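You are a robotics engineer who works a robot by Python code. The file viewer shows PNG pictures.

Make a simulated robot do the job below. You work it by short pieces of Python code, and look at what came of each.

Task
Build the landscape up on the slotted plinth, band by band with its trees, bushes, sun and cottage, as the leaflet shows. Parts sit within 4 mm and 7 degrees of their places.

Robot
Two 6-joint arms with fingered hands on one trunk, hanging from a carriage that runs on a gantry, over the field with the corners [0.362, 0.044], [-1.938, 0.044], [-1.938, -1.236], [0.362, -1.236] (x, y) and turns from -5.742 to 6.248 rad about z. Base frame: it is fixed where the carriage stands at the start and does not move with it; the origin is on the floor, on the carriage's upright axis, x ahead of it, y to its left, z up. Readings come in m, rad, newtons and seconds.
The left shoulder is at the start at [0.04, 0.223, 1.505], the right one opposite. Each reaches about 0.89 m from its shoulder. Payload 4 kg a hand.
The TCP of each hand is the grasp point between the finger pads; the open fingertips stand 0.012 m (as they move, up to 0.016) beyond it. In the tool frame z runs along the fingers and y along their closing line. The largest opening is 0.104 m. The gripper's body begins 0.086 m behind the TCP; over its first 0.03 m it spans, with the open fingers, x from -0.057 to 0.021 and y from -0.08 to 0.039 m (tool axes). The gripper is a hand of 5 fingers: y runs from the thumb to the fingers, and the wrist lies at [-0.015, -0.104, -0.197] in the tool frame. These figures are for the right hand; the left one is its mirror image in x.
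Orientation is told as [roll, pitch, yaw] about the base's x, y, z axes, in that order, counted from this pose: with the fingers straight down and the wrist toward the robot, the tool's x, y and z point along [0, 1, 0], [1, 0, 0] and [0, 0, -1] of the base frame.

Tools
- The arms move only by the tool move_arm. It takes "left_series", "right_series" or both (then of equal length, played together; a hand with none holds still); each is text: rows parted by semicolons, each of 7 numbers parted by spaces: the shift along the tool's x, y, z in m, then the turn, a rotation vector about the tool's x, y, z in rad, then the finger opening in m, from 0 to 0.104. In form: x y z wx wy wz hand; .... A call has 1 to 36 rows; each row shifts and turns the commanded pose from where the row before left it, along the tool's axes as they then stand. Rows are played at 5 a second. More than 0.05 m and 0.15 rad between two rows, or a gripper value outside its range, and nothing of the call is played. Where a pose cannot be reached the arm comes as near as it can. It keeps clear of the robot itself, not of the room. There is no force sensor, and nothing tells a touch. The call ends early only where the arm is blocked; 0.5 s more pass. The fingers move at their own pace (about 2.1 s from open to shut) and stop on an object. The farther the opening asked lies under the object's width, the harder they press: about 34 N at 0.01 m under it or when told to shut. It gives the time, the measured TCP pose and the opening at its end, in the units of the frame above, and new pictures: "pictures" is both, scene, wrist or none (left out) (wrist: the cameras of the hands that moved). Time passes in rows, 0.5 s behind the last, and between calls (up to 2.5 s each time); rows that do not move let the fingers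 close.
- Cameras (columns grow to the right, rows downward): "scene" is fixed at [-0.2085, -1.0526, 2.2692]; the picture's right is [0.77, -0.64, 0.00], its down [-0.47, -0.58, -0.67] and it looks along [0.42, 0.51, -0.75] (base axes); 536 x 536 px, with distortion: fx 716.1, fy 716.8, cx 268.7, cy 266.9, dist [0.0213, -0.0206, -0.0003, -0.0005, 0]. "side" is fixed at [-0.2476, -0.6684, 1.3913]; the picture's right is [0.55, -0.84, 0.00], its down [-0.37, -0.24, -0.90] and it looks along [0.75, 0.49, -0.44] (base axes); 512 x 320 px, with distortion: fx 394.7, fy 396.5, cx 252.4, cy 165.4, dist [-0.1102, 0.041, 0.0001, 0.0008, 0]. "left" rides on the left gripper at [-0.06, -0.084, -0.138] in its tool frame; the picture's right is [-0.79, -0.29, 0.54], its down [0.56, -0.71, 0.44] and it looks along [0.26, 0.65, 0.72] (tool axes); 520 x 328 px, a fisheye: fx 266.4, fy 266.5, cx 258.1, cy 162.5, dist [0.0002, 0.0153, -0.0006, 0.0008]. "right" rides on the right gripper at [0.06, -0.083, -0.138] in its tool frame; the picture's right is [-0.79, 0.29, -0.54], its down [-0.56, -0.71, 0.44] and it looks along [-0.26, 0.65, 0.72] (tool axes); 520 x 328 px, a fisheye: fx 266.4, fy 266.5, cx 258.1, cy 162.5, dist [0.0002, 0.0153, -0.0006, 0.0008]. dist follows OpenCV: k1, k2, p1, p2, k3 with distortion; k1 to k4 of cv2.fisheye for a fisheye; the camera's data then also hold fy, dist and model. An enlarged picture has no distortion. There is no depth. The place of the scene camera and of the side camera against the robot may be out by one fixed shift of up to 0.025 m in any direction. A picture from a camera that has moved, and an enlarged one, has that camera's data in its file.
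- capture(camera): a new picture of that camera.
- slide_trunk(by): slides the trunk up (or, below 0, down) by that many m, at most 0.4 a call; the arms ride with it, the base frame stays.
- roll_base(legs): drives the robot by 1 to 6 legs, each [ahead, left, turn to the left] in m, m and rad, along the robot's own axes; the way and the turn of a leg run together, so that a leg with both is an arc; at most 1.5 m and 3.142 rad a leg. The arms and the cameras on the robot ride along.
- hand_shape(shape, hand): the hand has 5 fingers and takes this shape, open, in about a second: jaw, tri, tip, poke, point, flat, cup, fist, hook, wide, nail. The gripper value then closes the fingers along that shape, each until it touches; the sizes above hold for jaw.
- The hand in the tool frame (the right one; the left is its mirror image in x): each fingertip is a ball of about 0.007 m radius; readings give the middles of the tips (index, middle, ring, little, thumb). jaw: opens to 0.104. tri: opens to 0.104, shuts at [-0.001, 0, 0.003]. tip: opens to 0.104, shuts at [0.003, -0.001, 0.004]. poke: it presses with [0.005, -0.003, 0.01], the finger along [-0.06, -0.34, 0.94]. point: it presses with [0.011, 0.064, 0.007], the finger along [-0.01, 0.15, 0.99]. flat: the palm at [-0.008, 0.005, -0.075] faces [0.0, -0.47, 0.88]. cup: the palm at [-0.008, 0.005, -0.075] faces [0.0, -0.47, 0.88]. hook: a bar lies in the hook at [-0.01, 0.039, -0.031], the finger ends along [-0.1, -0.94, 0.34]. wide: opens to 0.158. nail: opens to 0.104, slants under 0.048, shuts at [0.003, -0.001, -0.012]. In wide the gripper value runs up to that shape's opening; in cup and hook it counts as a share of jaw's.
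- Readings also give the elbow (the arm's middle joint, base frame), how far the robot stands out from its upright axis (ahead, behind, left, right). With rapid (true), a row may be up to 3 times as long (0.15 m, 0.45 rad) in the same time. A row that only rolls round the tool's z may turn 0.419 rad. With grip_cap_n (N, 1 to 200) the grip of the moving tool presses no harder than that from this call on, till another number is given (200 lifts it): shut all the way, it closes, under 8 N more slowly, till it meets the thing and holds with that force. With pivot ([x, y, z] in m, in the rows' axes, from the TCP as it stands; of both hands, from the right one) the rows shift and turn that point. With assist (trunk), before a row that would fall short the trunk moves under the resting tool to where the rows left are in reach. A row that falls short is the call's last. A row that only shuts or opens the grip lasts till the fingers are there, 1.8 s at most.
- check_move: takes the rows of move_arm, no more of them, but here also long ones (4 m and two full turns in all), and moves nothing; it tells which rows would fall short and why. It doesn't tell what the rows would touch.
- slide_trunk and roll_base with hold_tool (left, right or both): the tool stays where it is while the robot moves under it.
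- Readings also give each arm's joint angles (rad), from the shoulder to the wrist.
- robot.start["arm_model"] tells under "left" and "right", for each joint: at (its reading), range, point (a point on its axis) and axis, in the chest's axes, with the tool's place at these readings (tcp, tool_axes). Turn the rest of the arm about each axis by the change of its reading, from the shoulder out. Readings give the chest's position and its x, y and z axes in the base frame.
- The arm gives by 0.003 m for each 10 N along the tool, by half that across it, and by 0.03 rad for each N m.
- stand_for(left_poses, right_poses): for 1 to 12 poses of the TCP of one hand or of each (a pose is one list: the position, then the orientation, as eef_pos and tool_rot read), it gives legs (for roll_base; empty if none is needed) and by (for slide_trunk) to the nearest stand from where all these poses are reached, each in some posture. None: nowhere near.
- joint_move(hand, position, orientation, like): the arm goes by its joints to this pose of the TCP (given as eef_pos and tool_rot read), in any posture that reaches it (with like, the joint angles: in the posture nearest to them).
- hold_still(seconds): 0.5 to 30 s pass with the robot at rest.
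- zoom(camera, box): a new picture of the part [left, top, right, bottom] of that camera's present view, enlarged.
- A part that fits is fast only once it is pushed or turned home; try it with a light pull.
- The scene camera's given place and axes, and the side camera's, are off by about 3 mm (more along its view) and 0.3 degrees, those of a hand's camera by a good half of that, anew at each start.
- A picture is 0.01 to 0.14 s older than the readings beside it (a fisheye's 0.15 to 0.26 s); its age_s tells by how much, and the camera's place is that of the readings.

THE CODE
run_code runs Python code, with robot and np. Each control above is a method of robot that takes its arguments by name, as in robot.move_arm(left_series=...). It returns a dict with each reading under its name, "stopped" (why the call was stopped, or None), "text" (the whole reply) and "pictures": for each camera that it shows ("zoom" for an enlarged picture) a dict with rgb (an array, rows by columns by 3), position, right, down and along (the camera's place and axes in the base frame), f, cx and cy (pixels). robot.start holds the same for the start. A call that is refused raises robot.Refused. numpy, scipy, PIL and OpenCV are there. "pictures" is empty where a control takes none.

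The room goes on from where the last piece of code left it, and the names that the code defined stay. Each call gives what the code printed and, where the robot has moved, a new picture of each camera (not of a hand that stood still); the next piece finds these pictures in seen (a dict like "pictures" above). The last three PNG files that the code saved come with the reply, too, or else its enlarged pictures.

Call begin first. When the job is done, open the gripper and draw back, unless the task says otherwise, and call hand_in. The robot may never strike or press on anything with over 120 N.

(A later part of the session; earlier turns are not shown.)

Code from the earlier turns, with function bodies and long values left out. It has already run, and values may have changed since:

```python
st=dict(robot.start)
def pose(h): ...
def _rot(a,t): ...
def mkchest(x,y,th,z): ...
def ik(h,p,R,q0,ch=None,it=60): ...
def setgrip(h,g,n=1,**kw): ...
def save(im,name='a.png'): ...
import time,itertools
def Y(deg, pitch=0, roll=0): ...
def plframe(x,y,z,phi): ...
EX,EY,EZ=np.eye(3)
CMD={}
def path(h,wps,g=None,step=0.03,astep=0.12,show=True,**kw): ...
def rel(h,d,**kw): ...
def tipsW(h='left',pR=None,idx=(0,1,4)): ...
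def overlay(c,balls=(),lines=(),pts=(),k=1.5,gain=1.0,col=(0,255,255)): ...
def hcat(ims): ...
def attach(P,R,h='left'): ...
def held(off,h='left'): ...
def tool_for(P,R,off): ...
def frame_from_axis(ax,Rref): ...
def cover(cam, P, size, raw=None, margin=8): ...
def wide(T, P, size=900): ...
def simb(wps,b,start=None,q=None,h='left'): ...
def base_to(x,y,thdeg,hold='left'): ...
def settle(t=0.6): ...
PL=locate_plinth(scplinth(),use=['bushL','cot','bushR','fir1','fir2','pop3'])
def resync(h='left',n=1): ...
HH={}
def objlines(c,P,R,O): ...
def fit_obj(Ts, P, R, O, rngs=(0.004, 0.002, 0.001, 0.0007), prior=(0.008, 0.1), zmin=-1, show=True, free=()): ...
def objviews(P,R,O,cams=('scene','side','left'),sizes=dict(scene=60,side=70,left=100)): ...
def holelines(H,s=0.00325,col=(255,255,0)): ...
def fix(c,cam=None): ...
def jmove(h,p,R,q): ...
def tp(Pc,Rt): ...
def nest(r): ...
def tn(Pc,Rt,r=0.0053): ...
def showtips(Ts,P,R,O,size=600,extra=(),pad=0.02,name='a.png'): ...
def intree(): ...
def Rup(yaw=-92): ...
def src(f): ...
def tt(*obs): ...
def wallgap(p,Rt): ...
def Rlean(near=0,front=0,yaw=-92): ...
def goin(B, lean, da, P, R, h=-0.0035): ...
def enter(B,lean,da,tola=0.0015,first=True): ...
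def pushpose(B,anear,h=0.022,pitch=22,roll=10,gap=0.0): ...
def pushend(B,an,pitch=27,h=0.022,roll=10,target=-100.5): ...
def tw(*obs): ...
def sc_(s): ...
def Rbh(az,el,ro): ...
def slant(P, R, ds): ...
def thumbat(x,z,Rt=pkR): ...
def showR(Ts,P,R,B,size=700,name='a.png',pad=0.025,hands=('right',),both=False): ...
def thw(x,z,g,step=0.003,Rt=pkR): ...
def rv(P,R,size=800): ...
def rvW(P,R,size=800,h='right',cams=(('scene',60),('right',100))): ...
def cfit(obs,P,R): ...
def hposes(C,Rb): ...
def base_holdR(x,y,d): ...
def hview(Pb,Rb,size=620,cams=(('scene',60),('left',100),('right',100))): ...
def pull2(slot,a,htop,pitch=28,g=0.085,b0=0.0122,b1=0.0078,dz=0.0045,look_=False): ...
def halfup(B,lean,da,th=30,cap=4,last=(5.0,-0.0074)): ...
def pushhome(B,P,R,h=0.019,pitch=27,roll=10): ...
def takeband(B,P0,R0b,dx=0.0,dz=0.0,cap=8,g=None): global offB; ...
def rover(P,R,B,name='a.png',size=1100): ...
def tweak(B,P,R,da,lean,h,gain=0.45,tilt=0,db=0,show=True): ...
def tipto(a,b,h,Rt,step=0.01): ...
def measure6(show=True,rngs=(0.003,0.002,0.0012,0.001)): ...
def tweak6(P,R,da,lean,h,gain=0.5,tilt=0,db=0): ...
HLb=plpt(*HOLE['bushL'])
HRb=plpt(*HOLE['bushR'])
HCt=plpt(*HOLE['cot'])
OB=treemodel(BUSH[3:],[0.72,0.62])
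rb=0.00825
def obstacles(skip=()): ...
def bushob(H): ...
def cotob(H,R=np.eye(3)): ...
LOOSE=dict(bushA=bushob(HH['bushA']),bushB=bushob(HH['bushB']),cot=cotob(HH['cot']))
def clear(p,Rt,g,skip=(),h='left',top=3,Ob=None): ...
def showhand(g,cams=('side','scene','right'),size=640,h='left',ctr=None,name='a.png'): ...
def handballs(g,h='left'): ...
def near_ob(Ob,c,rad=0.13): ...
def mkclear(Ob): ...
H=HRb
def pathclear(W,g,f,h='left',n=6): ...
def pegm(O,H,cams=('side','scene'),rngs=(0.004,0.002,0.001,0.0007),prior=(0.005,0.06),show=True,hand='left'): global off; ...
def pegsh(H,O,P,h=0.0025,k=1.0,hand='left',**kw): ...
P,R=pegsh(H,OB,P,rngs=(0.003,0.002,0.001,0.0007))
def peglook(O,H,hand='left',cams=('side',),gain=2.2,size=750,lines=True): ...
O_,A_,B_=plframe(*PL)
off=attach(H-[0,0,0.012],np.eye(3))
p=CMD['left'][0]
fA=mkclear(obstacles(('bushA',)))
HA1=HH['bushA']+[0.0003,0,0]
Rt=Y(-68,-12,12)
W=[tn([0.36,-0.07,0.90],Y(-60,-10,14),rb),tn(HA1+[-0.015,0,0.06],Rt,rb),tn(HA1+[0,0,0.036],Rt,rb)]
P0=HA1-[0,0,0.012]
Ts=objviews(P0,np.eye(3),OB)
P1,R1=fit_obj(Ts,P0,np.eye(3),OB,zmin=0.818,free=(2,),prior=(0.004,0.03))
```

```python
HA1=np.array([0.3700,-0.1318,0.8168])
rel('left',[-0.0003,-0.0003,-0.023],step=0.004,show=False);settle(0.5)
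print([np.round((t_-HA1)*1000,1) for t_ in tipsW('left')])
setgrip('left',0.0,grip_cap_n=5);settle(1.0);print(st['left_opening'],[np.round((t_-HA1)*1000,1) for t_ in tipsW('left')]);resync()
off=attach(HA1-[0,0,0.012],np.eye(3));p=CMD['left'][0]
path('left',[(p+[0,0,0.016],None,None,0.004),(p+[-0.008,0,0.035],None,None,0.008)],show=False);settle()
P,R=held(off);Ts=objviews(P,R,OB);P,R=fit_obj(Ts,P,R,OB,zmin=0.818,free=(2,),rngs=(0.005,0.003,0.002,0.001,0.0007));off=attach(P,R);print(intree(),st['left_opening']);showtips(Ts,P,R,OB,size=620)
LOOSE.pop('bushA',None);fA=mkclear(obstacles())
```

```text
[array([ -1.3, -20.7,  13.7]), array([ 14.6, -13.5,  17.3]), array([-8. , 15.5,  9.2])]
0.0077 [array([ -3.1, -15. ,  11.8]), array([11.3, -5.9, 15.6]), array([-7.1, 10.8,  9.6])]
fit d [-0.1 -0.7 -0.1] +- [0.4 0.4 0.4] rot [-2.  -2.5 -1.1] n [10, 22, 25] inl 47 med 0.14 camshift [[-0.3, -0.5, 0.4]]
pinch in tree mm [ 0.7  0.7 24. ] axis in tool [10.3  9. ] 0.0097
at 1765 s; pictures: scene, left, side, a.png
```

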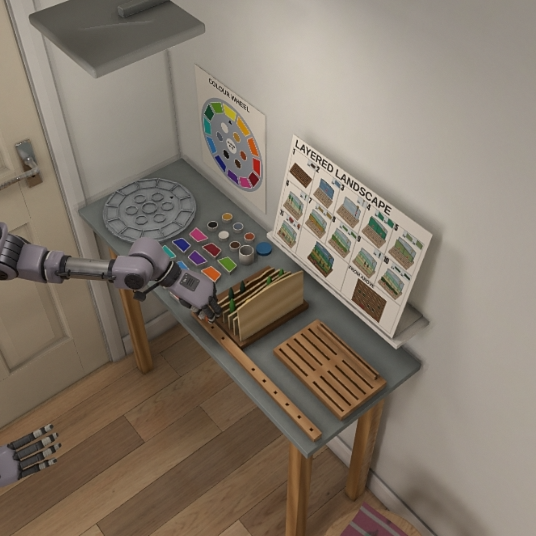

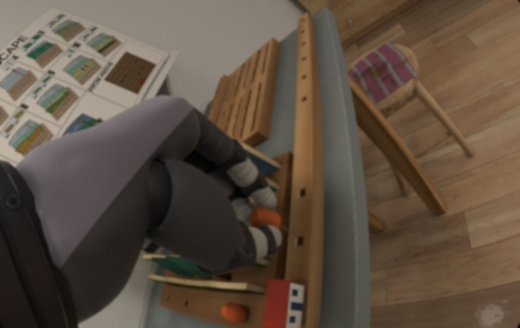

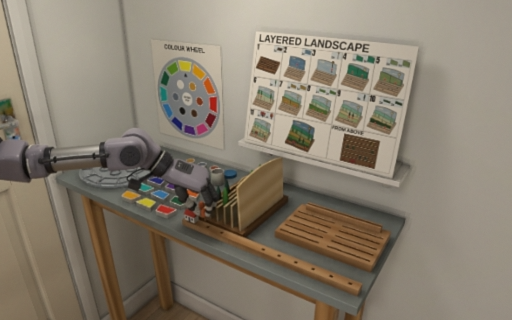

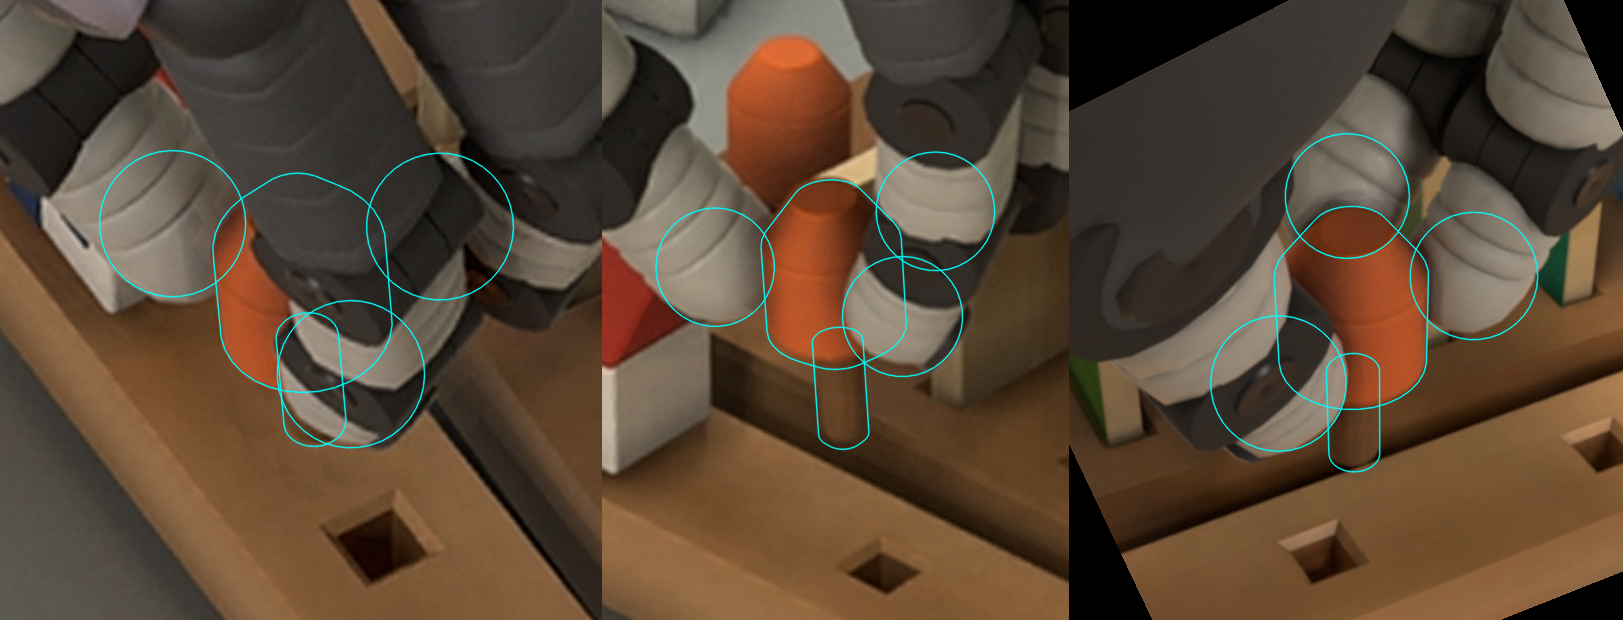

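```python
def box(lo,hi,s=0.003): return (np.array(list(itertools.product(*[np.linspace(l,h_,max(2,int((h_-l)/s)+1)) for l,h_ in zip(lo,hi)]))),0.0005)
LOOSE['ledge']=box([0.6015,-0.2,0.940],[0.64,-0.066,0.952])
LOOSE['bracket']=box([0.606,-0.122,0.892],[0.65,-0.100,0.94])
LOOSE['leaflet']=(np.array([[0.6035+(z-0.953)*np.tan(np.radians(12)),y,z] for y in np.arange(-0.25,-0.075,0.003) for z in np.arange(0.953,1.1,0.003)]),0.0005)
LOOSE['pot']=(np.array([[0.584+0.022*np.cos(t),0.022*np.sin(t),0.845] for t in np.arange(0,6.3,0.1)]),0.002)
fA=mkclear(obstacles());H=HLb
for yaw in(-6,0,6):
  for nr,fr in((4,4),(6,4),(8,4),(6,6),(5,7)):
    Rw=Rlean(nr,fr,yaw);print(yaw,nr,fr,[fA(*tool_for(H+[0,0,h_],Rw,off),g_,top=2) for h_,g_ in((0.012,0.013),(0.002,0.013),(-0.006,0.02))],wallgap(*tool_for(H,Rw,off))[0])
```

```text
-6 4 4 [[(-2.0, 'ledge', 20), (0.9, 'leaflet', 20)], [(-1.8, 'ledge', 20), (2.0, 'bracket', 5)], [(2.4, 'ledge', 20), (5.2, 'bracket', 5)]] -0.8
-6 6 4 [[(1.9, 'ledge', 20), (3.0, 'bracket', 5)], [(2.0, 'ledge', 20), (3.2, 'bracket', 5)], [(5.2, 'ledge', 20), (5.7, 'bracket', 5)]] 2.9
-6 8 4 [[(4.7, 'bracket', 5), (5.9, 'ledge', 20)], [(4.8, 'bracket', 5), (6.0, 'ledge', 20)], [(5.9, 'drkL', 0), (6.6, 'bracket', 5)]] 6.8
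-6 6 6 [[(1.8, 'ledge', 20), (4.9, 'bracket', 5)], [(1.8, 'ledge', 20), (4.9, 'bracket', 5)], [(5.1, 'ledge', 20), (6.8, 'drkL', 0)]] 2.8
-6 5 7 [[(-0.2, 'ledge', 20), (3.7, 'leaflet', 20)], [(-0.1, 'ledge', 20), (5.3, 'bracket', 5)], [(3.7, 'ledge', 20), (7.3, 'drkL', 0)]] 0.9
0 4 4 [[(-2.8, 'ledge', 20), (0.3, 'leaflet', 20)], [(-2.6, 'ledge', 20), (2.9, 'bracket', 21)], [(2.0, 'ledge', 20), (2.9, 'bracket', 21)]] -1.4
0 6 4 [[(1.2, 'ledge', 20), (3.7, 'bracket', 5)], [(1.3, 'ledge', 20), (3.9, 'bracket', 5)], [(4.6, 'ledge', 20), (6.5, 'bracket', 21)]] 2.2
0 8 4 [[(5.1, 'bracket', 5), (5.2, 'ledge', 21)], [(5.2, 'bracket', 5), (5.3, 'ledge', 20)], [(7.1, 'bracket', 5), (7.6, 'drkL', 0)]] 6.1
0 6 6 [[(1.1, 'ledge', 20), (4.8, 'leaflet', 20)], [(1.2, 'ledge', 20), (5.9, 'bracket', 5)], [(4.7, 'ledge', 20), (7.9, 'bracket', 21)]] 2.1
0 5 7 [[(-1.0, 'ledge', 20), (3.9, 'leaflet', 20)], [(-0.8, 'ledge', 20), (6.5, 'bracket', 5)], [(3.3, 'ledge', 20), (7.2, 'bracket', 21)]] 0.3
6 4 4 [[(-5.0, 'ledge', 21), (0.2, 'leaflet', 20)], [(-3.0, 'ledge', 20), (1.3, 'bracket', 21)], [(1.2, 'bracket', 21), (1.8, 'ledge', 20)]] -1.9
6 6 4 [[(-1.2, 'ledge', 21), (3.8, 'leaflet', 20)], [(0.8, 'ledge', 20), (4.6, 'bracket', 21)], [(4.3, 'ledge', 20), (4.7, 'bracket', 21)]] 1.7
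6 8 4 [[(2.6, 'ledge', 21), (6.2, 'bracket', 5)], [(4.2, 'ledge', 21), (6.2, 'bracket', 5)], [(5.3, 'drkL', 9), (7.5, 'ledge', 20)]] 5.6
6 6 6 [[(-1.4, 'ledge', 21), (4.2, 'leaflet', 21)], [(0.7, 'ledge', 20), (6.5, 'bracket', 21)], [(4.3, 'ledge', 20), (6.6, 'bracket', 21)]] 1.7
6 5 7 [[(-3.3, 'ledge', 21), (2.7, 'leaflet', 21)], [(-1.2, 'ledge', 20), (6.2, 'bracket', 21)], [(3.1, 'ledge', 20), (6.3, 'bracket', 21)]] -0.1
at 1765 s; pictures: none, as the robot has not moved
```

```python
O_,A_,B_=plframe(*PL);yw=-4;Rw=Rlean(8,5,yw)
P,R=held(off)
W=[tool_for([0.355,-0.125,0.875],R,off),tool_for([0.38,-0.05,0.885],Rup(-45),off),tool_for([0.44,-0.035,0.875],Rlean(4,3,-15),off),tool_for(H+A_*0.05-B_*0.02+[0,0,0.035],Rw,off),tool_for(H+A_*0.015-B_*0.008+[0,0,0.010],Rw,off)]
print(pathclear(W,0.013,fA))
KL=(-0.06,0.0,-50,1.41)
print(simb(W[:3],(-0.22,-0.02,-45,1.41)),simb(W[3:]+[tool_for(H,Rw,off)],KL,start=W[2]))
path('left',[(W[0][0],W[0][1],None,0.012),(W[1][0],W[1][1],None,0.02),(W[2][0],W[2][1],None,0.02)],astep=0.08,show=False)
base_to(KL[0],KL[1],KL[2],hold='left');settle(0.5);resync()
path('left',[(W[3][0],W[3][1],None,0.015),(W[4][0],W[4][1],None,0.006)],astep=0.06,show=False)
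rel('right',[0.04,0.0,0.04],show=False);settle(0.5)
c=fix(dict(robot.capture(camera='right')['pictures']['right'],cam='right'));print(np.round(c['position'],3))
P,R=pegm(OB,H,cams=('right','side'),rngs=(0.005,0.003,0.002,0.001,0.0007),prior=(0.005,0.08))
```

```text
[(18.9, 'yelR', 1), (36.8, 'pop3', 4), (49.3, 'fir2', 0), (36.1, 'ledge', 6), (15.8, 'drkL', 0)]
(np.float64(1.084086971381832), (np.float64(0.10840869713818321), np.float64(0.6337813267841294), np.float64(8.08331588638282e-05), np.float64(0.23235132678412931))) (np.float64(0.40605401279296777), (np.float64(0.09282823335147763), np.float64(0.37324620383789037), np.float64(8.378460701990469e-05), np.float64(-0.028183796162109663)))
base [ -0.058   0.002 -50.059   1.41 ] left [0.4379, -0.0358, 0.9018] [0.145, -0.24, -0.252]
[-0.08  -0.074  0.959]
cam reg d [ 0.4 -0.4  0.4] [-0.01 -0.03 -0.02] n 24 inl 19 med 0.1
right reg [-0.14 -0.15  0.04] n [0, 29, 13] inl 36 med 0.12
fit d [ 2.7 -0.3  0.7] +- [0.4 0.2 0.3] rot [ 1.1 -6.   0.9] n [24, 10, 24] inl 43 med 0.13 camshift []
  foot-hole mm [12.3 -7.8 10.7] lean (near, back) deg [14.  -3.5] pinch in tree mm [ 1.4  1.3 23.8] axis in tool [8.9 3.1] open 0.0086
at 1780 s; pictures: scene, right, left, side, a.png
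```

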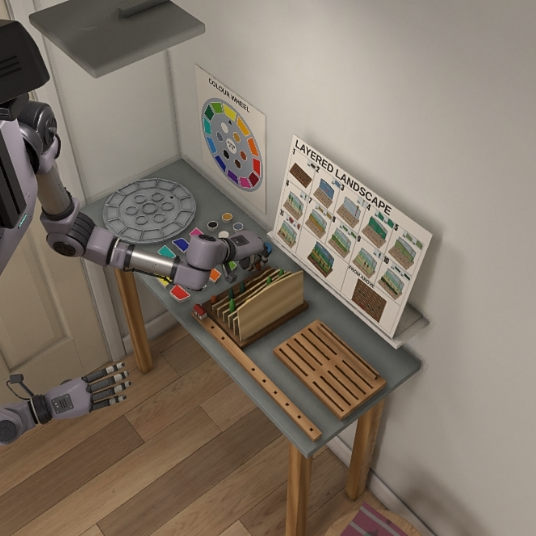

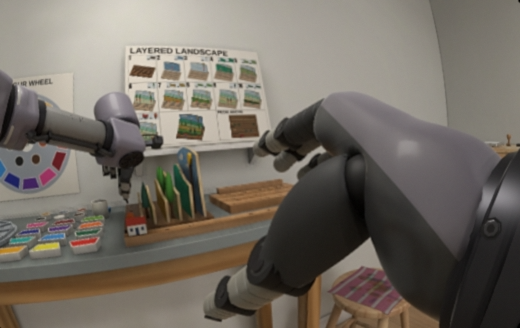

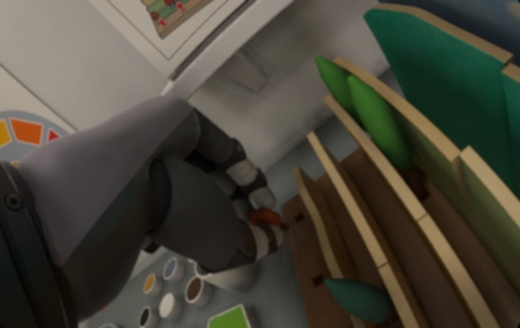

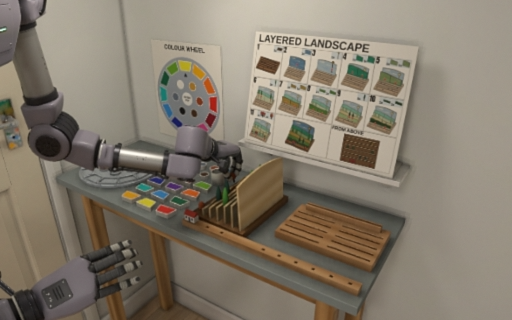

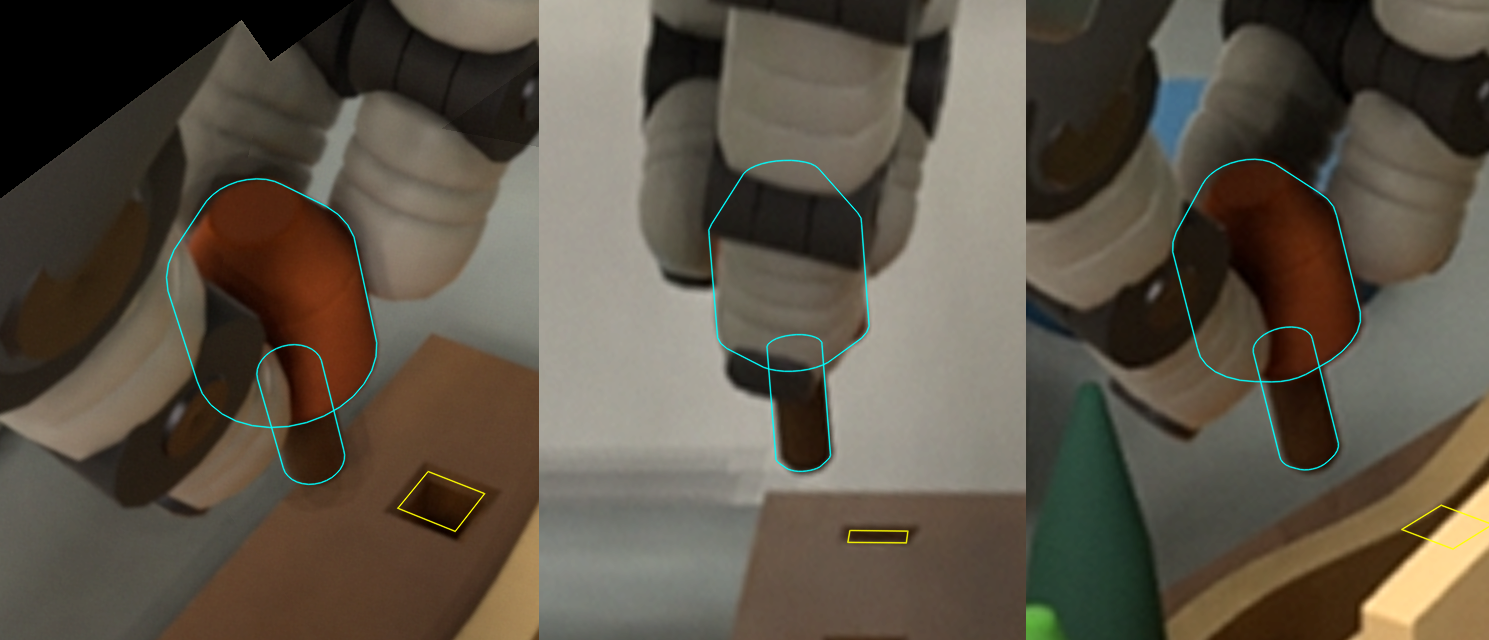

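```python
Rw=Rlean(13,4,yw);print([fA(*tool_for(H+[0,0,h_],Rw,off),0.013,top=2) for h_ in(0.006,0.002,-0.003)])
t0=tool_for(H+A_*0.004-B_*0.002+[0,0,0.006],Rw,off);t1=tool_for(H+[0,0,0.003],Rw,off)
path('left',[(t0[0],t0[1],None,0.004),(t1[0],t1[1],None,0.003)],astep=0.03,show=False);settle(0.5)
P,R=pegm(OB,H,cams=('right','side'),rngs=(0.003,0.002,0.001,0.0007),prior=(0.003,0.05));print(fA(*pose('left'),0.013,top=3))
```

```text
[[(6.4, 'ledge', 20), (7.1, 'bracket', 5)], [(6.5, 'ledge', 20), (7.3, 'bracket', 5)], [(7.3, 'drkL', 0), (7.8, 'ledge', 20)]]
cam reg d [-0.1 -0.1 -0.2] [-0.01  0.01 -0.  ] n 15 inl 12 med 0.13
right reg [-0.08 -0.15  0.03] n [0, 26, 7] inl 28 med 0.09
fit d [ 0.3  0.5 -0.2] +- [0.4 0.2 0.3] rot [ 0.2 -0.2  0.2] n [21, 8, 20] inl 41 med 0.11 camshift []
  foot-hole mm [-0.2 -0.5  2.8] lean (near, back) deg [13.2 -3.7] pinch in tree mm [ 1.   1.2 24. ] axis in tool [8.6 2.9] open 0.0086
[(6.5, 'ledge', 20), (6.6, 'bracket', 5), (6.8, 'drkL', 0)]
at 1782 s; pictures: scene, left, side, a.png
```

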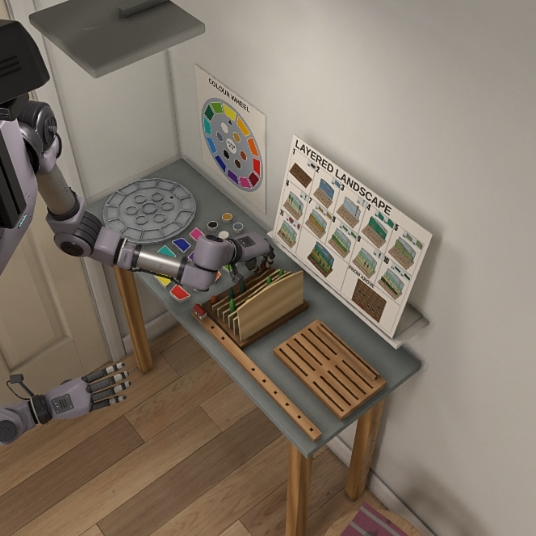

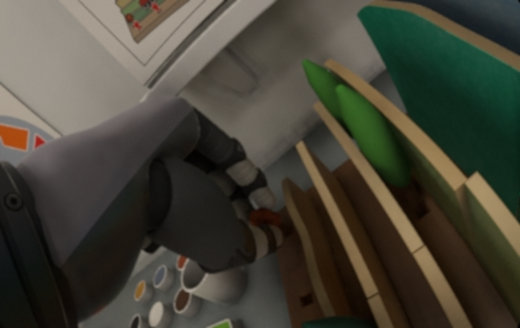

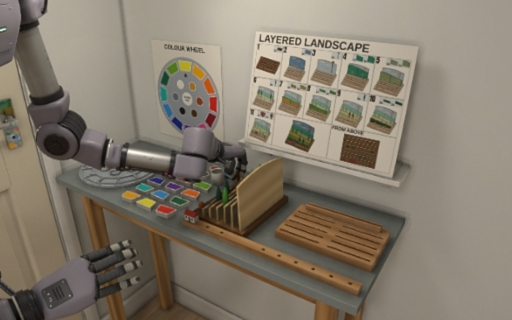

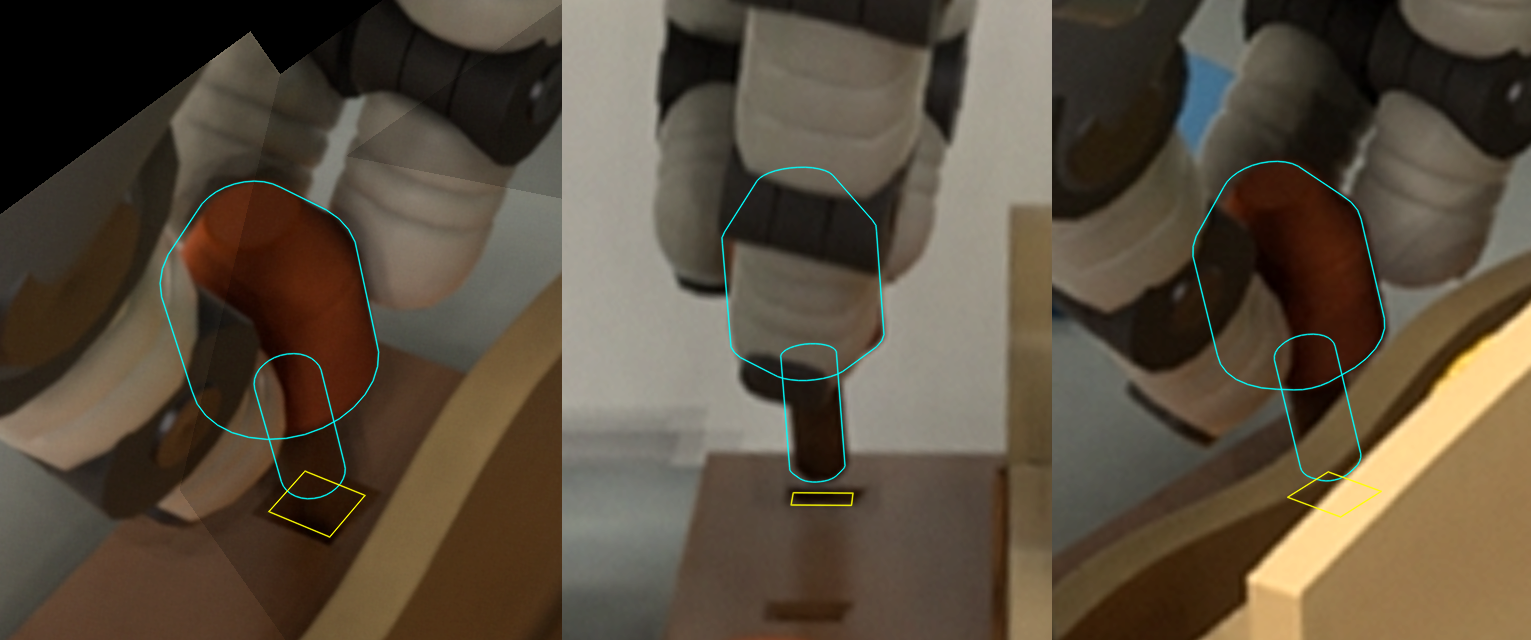

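```python
rel('left',B_*0.0005+[0,0,-0.006],step=0.0015,show=False);settle(0.5)
peglook(OB,H,cams=('right',))
```

```text
meas-cmd [ 0.3 -0.6 -0.2] open 0.0098
at 1784 s; pictures: scene, left, side, a.png
```

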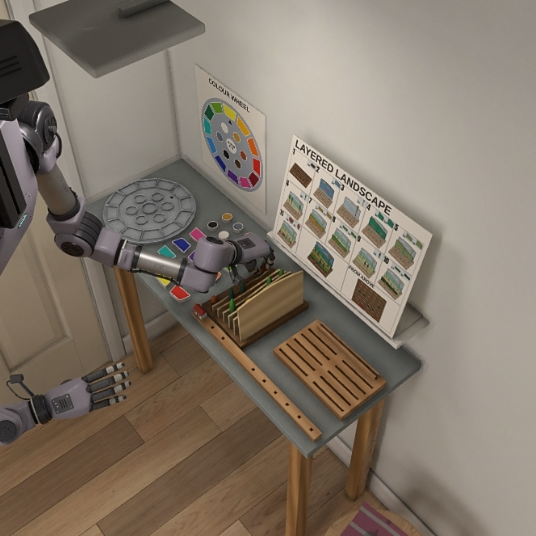

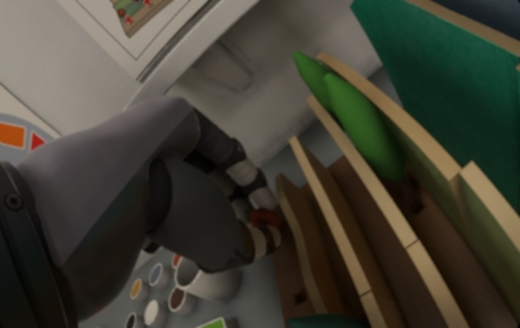

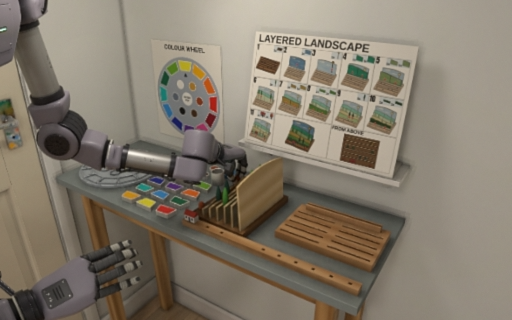

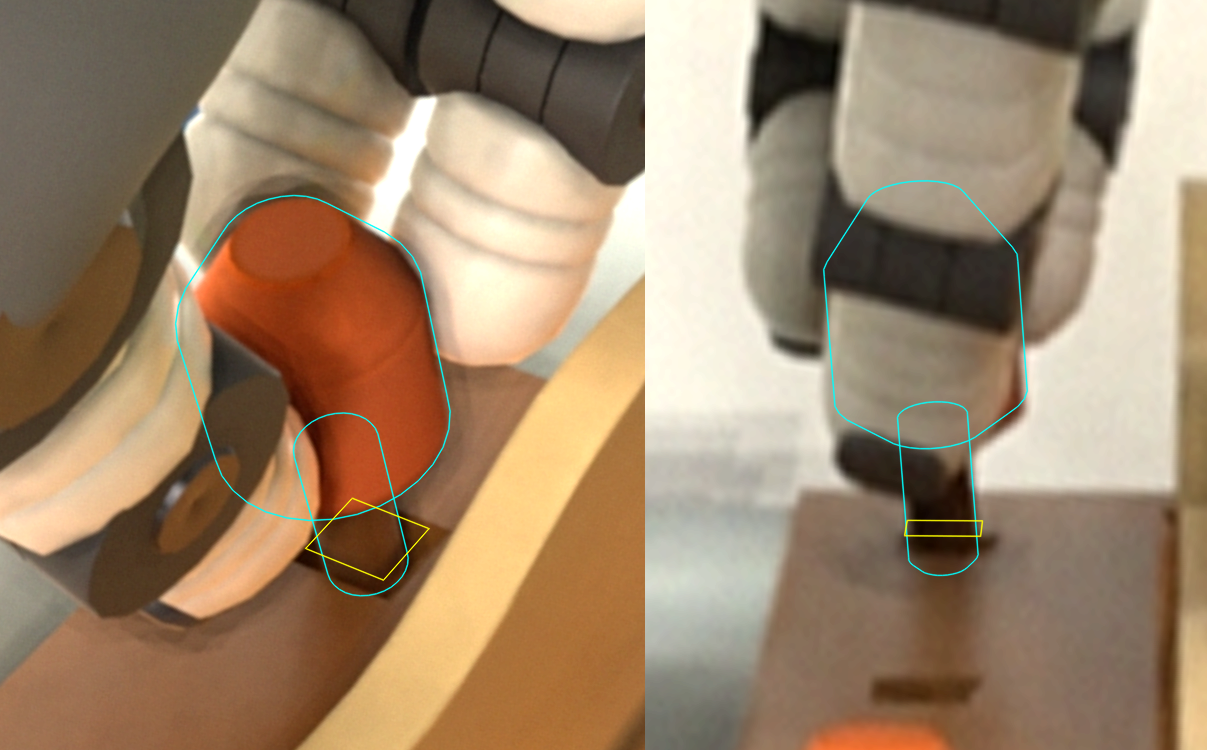

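```python
P,R=held(off);p,Rt=CMD['left'];cn=nest(rb);c=p+Rt@cn;s=(c-P)@R[:,2];dl=c-P-s*R[:,2];print(s,dl)
W=[]
for nr,fr,d,dp in((9,3,0.0045,1.0),(5,2,0.0062,2.0),(2.5,1.5,0.0077,2.5)):
    ax=np.array(EZ)+A_*np.tan(np.radians(nr))-B_*np.tan(np.radians(fr));ax/=np.linalg.norm(ax)
    c1=H+(P-H)*[1,1,0]-[0,0,d]+s*ax+dl;R1=_rot(B_,np.radians(dp))@Rt;W.append((c1-R1@cn,R1,None,0.0015))
print([fA(w[0],w[1],0.013,top=2) for w in W],np.degrees(np.arcsin(W[-1][1][2,1])),np.degrees(np.arcsin(Rt[2,1])))
assert min(fA(w[0],w[1],0.013)[0] for w in W)>3
path('left',W,astep=0.03,show=False,grip_cap_n=3);settle(0.5)
off=attach(H-[0,0,0.0077],frame_from_axis(ax,R));peglook(OB,H,cams=('right',))
```

```text
0.02384708353159691 [ 0.      0.0012 -0.0001]
[[(6.6, 'drkL', 0), (8.0, 'bracket', 5)], [(6.1, 'drkL', 0), (7.8, 'bracket', 5)], [(5.5, 'drkL', 3), (8.1, 'bracket', 5)]] 18.708832969532807 16.209164150827476
meas-cmd [-0.4 -0.1 -0.8] open 0.0078
at 1786 s; pictures: scene, left, side, a.png
```

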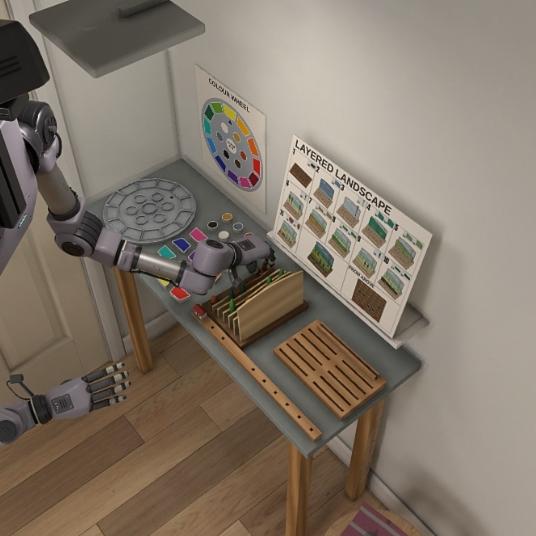

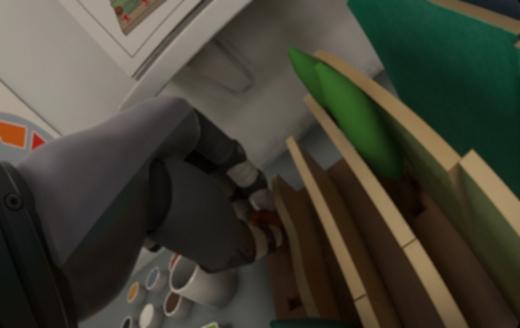

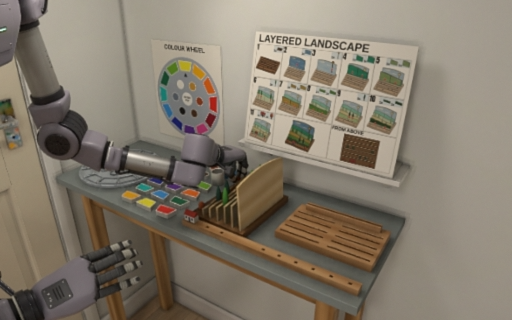

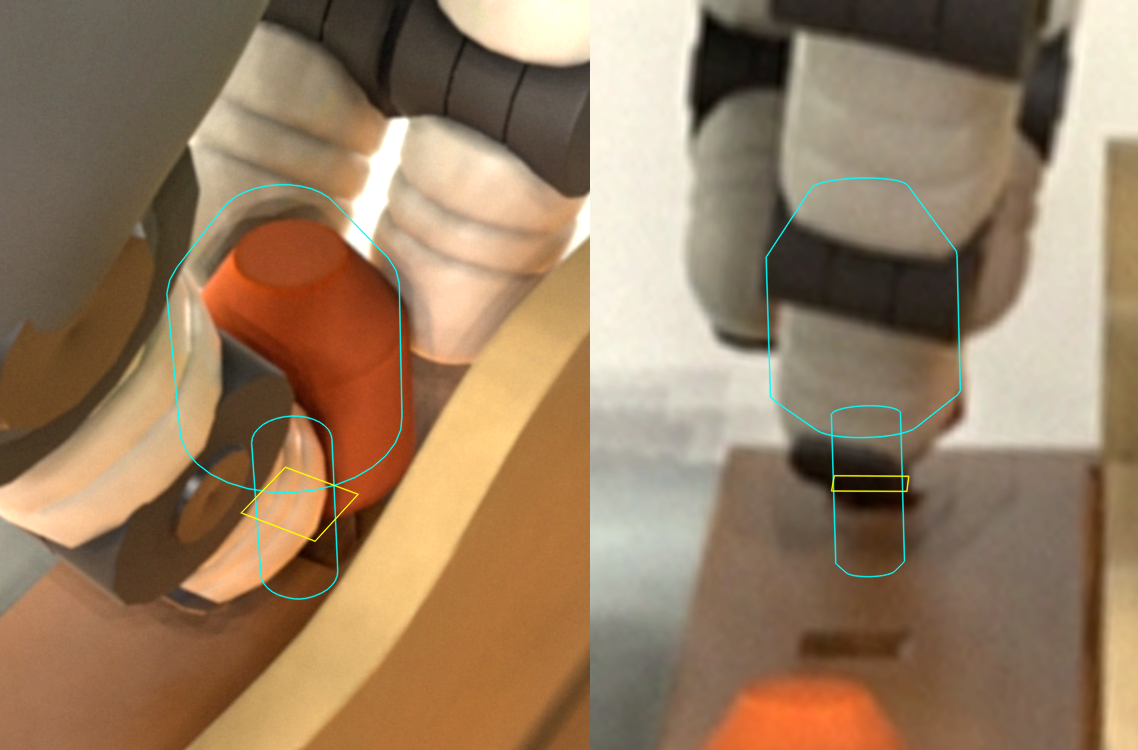

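```python
setgrip('left',0.018,n=3);settle(0.5)
off=attach(H-[0,0,0.012],np.eye(3));peglook(OB,H,cams=('right',))
p,Rt=CMD['left'];c=p+Rt@cn;R2=_rot(B_,np.radians(3))@Rt
Wout=[(c+[0,0,0.014]+A_*0.001-R2@cn,R2,None,0.003),(c+[0,0,0.022]+A_*0.012-B_*0.003-R2@cn,R2,None,0.004),(c+[0,0,0.05]+A_*0.06-B_*0.025-R2@cn,R2,None,0.012)]
LOOSE['bushL']=bushob(HLb);fA=mkclear(obstacles());f2=mkclear(obstacles(('bushL',)));print(pathclear(Wout,0.018,fA),pathclear(Wout,0.018,f2))
```

```text
meas-cmd [-0.4 -0.1 -0.8] open 0.0173
[(1.1, 'bushL', 2), (6.5, 'bushL', 2), (17.8, 'bushL', 0)] [(5.0, 'bracket', 5), (7.6, 'bracket', 5), (18.6, 'drkL', 0)]
at 1788 s; pictures: scene, left, side, a.png
```

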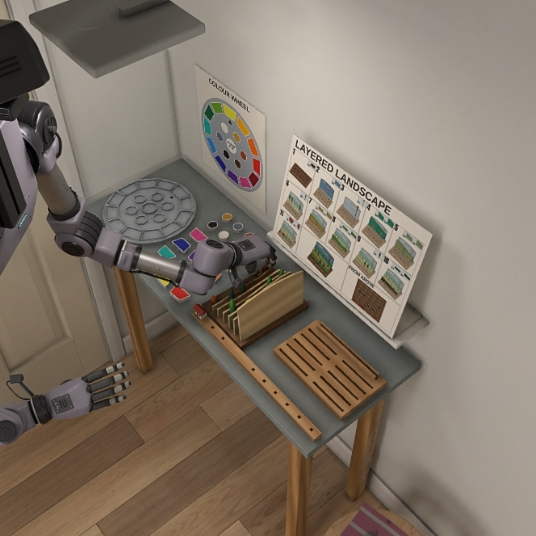

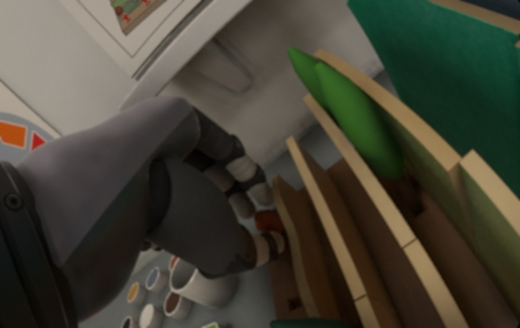

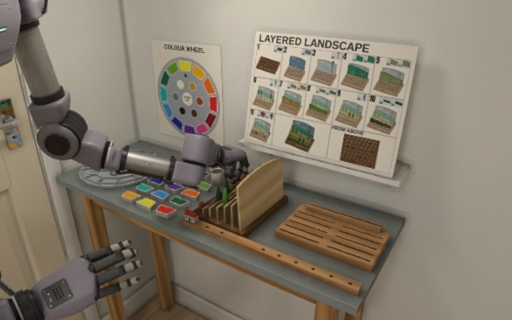

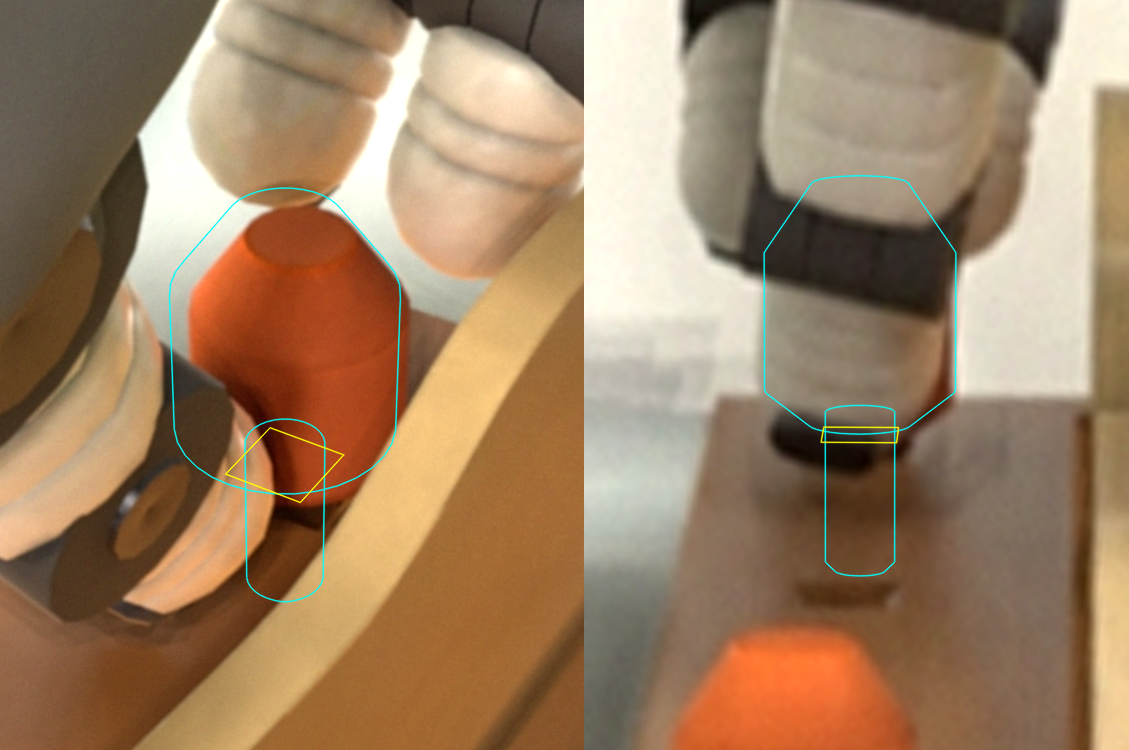

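```python
path('left',Wout,astep=0.04,show=False);settle(0.5);resync()
off=attach(H-[0,0,0.012],np.eye(3));P,R=pegm(OB,H,cams=('right','side'),rngs=(0.002,0.001,0.0007),prior=(0.003,0.05))
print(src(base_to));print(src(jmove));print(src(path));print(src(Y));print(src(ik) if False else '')
```

```text
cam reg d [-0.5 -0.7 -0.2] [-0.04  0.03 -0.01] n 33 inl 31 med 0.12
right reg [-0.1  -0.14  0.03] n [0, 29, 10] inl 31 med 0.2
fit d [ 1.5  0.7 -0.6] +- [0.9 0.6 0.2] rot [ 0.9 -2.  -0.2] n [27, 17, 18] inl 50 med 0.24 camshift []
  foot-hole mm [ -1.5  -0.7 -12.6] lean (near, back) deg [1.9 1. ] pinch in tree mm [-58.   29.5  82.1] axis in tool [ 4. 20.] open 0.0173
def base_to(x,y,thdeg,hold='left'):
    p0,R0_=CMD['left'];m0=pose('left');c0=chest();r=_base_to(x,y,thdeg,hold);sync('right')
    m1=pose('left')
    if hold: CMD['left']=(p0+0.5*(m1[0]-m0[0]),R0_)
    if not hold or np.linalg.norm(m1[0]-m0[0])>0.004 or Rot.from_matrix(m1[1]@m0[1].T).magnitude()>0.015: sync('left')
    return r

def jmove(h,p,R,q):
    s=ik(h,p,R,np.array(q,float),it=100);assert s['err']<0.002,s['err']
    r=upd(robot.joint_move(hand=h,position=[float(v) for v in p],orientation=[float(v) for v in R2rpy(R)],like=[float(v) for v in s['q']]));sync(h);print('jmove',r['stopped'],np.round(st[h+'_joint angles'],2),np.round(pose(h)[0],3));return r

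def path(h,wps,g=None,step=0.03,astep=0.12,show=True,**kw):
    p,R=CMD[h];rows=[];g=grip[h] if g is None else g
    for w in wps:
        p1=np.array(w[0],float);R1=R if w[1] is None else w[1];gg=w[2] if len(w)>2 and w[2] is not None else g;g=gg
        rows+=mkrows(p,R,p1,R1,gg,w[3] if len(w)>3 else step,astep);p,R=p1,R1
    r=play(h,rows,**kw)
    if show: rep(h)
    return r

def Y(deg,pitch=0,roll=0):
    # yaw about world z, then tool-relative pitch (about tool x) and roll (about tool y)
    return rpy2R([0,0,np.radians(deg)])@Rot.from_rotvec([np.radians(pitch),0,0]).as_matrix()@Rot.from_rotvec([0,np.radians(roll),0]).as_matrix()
at 1792 s; pictures: scene, left, side, a.png
```

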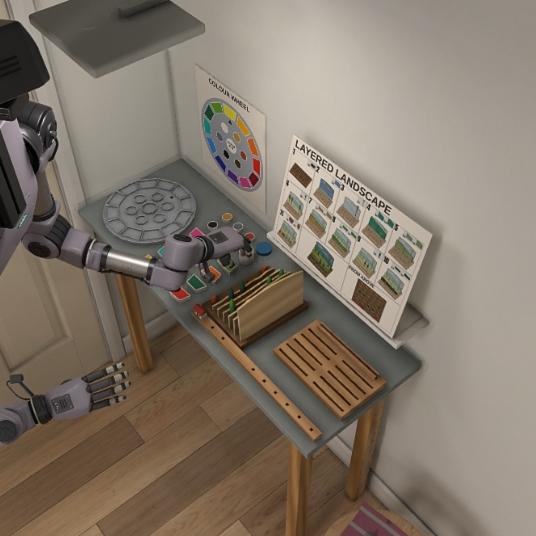

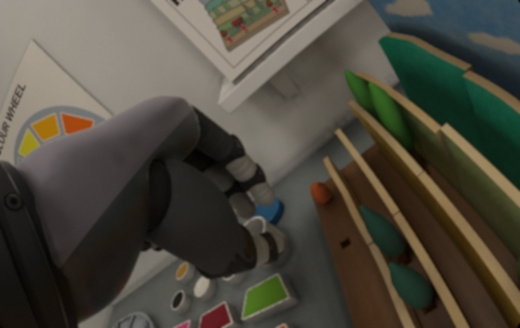

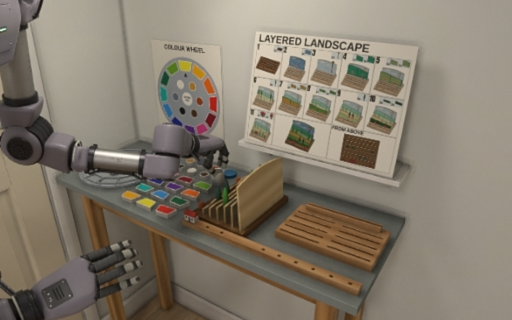

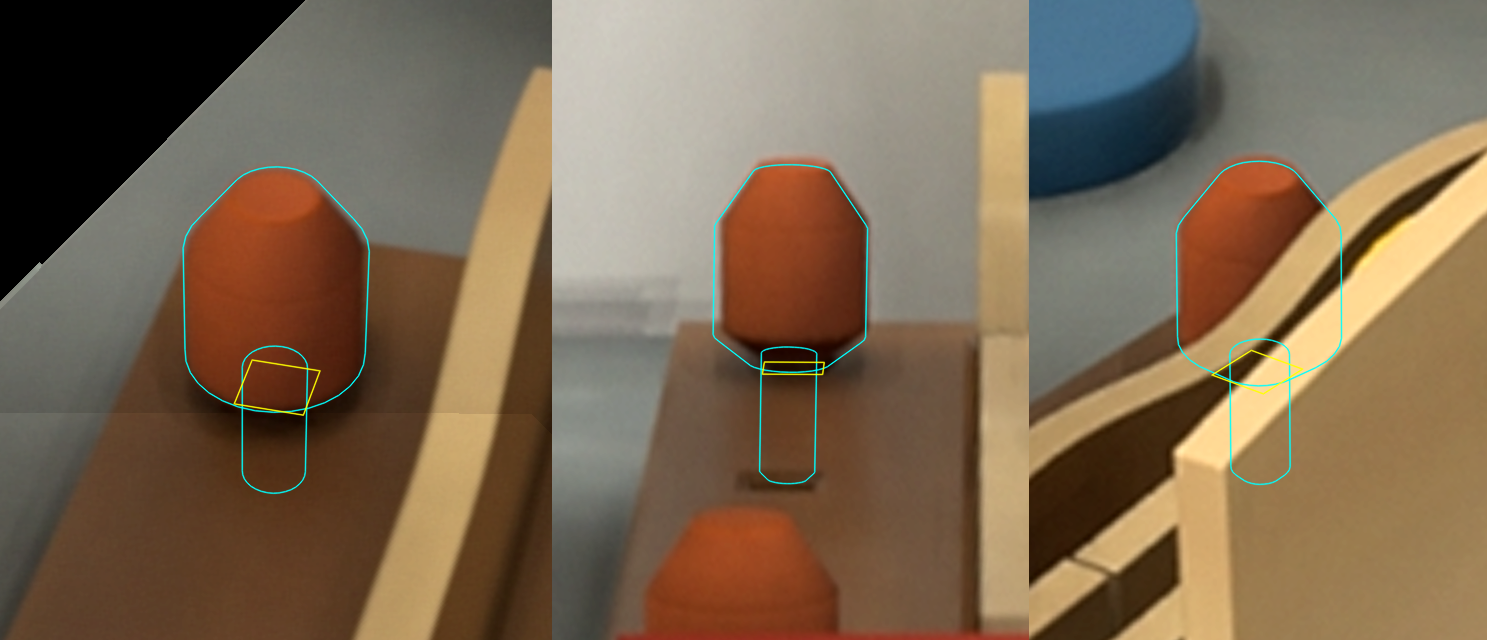

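```python
Hc=HH['cot'];fC=mkclear(obstacles(('cot',)))
for pitch in(-3,-8):
  for roll in(0,-8,-15):
    print(pitch,roll,fC(*tp(Hc+[0,0,0.011],Y(98.7,pitch,roll)),0.044,top=3),fC(*tp(HCt+[0,0,0.013],Y(6.7,pitch,roll)),0.04,top=3))
q0=np.array(st['left_joint angles']);print(q0)
Wp=[tp([0.36,-0.08,0.95],Y(98.7,-6,-10)),tp(Hc+[0,0,0.011],Y(98.7,-6,-10)),tp([0.36,-0.07,0.92],Y(98.7,-6,-10))]
res=[]
for b in itertools.product([-0.2,-0.1,0.0,0.1,0.2],[-0.3,-0.4,-0.5,-0.6,-0.7],[-10,5,20,35,50],[1.41]):
    ch=mkchest(b[0],b[1],np.radians(b[2]),b[3])
    res.append((*simb(Wp,b,start=tp([0.36,-0.08,0.95],Y(b[2]+40,-6,-10)),q=q0),b))
res.sort(key=lambda a:-a[0])
for a in res[:12]: print(round(float(a[0]),2),np.round(a[1],3),a[2])
print({k:v for k,v in st.items() if 'stand' in k or 'out' in k})
```

```text
-3 0 [(9.7, 'grnR', 9), (10.4, 'yelR', 10), (18.0, 'drkR', 2)] [(1.7, 'fir1', 11), (5.8, 'drkL', 2), (6.4, 'drkR', 2)]
-3 -8 [(12.7, 'grnR', 9), (14.2, 'yelR', 10), (18.2, 'drkR', 2)] [(5.9, 'drkL', 2), (6.6, 'drkR', 2), (9.1, 'fir1', 11)]
-3 -15 [(14.0, 'grnR', 2), (17.8, 'yelR', 10), (18.4, 'drkR', 2)] [(6.1, 'drkL', 2), (6.7, 'drkR', 2), (12.0, 'bushL', 3)]
-8 0 [(7.8, 'yelR', 10), (8.5, 'sundisc', 12), (9.7, 'grnR', 9)] [(0.0, 'fir1', 11), (5.8, 'drkL', 2), (6.1, 'drkR', 9)]
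-8 -8 [(7.0, 'sundisc', 12), (12.0, 'yelR', 10), (12.7, 'grnR', 9)] [(6.0, 'drkL', 2), (6.6, 'drkR', 2), (7.8, 'fir1', 11)]
-8 -15 [(13.5, 'sundisc', 12), (14.0, 'grnR', 2), (16.0, 'yelR', 10)] [(6.1, 'drkL', 2), (6.7, 'drkR', 2), (13.4, 'bushL', 0)]
[-0.23   0.086  0.     1.62  -0.942 -0.915  1.274]
1.11 [0.111 0.6   0.    0.23 ] (0.1, -0.7, 20, 1.41)
0.9 [0.09  0.49  0.    0.147] (-0.1, -0.6, 5, 1.41)
0.86 [0.104 0.509 0.    0.108] (0.2, -0.7, 35, 1.41)
0.86 [0.086 0.402 0.    0.202] (0.0, -0.6, 5, 1.41)
0.8 [0.08  0.534 0.    0.133] (0.0, -0.7, 20, 1.41)
0.79 [0.079 0.349 0.    0.19 ] (-0.2, -0.5, -10, 1.41)
0.67 [0.067 0.23  0.    0.202] (-0.1, -0.5, -10, 1.41)
0.64 [0.064 0.371 0.    0.143] (0.2, -0.6, 20, 1.41)
0.63 [0.063 0.52  0.    0.385] (0.0, -0.7, 5, 1.41)
0.63 [0.114 0.439 0.    0.038] (0.1, -0.6, 20, 1.41)
0.57 [0.083 0.298 0.    0.022] (-0.2, -0.4, -10, 1.41)
0.55 [0.055 0.464 0.    0.345] (-0.2, -0.6, -10, 1.41)
{'stands out': [0.449, 0.26, 0.454, 0.284], 'right hand out of reach, approached as far as the arm can': "row 1 (row 1: the arm can't take that pose from this posture; short by 0.008 m and 0.052 rad)", "right joints allow a turn about the tool's z of": [0.175, -2.094], "left joints allow a turn about the tool's z of": [3.142, -2.094], 'left hand out of reach, approached as far as the arm can': "row 15 (row 15: the arm would meet the robot's body; short by 0.002 m and 0.07 rad)"}
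at 1792 s; pictures: none, as the robot has not moved
```

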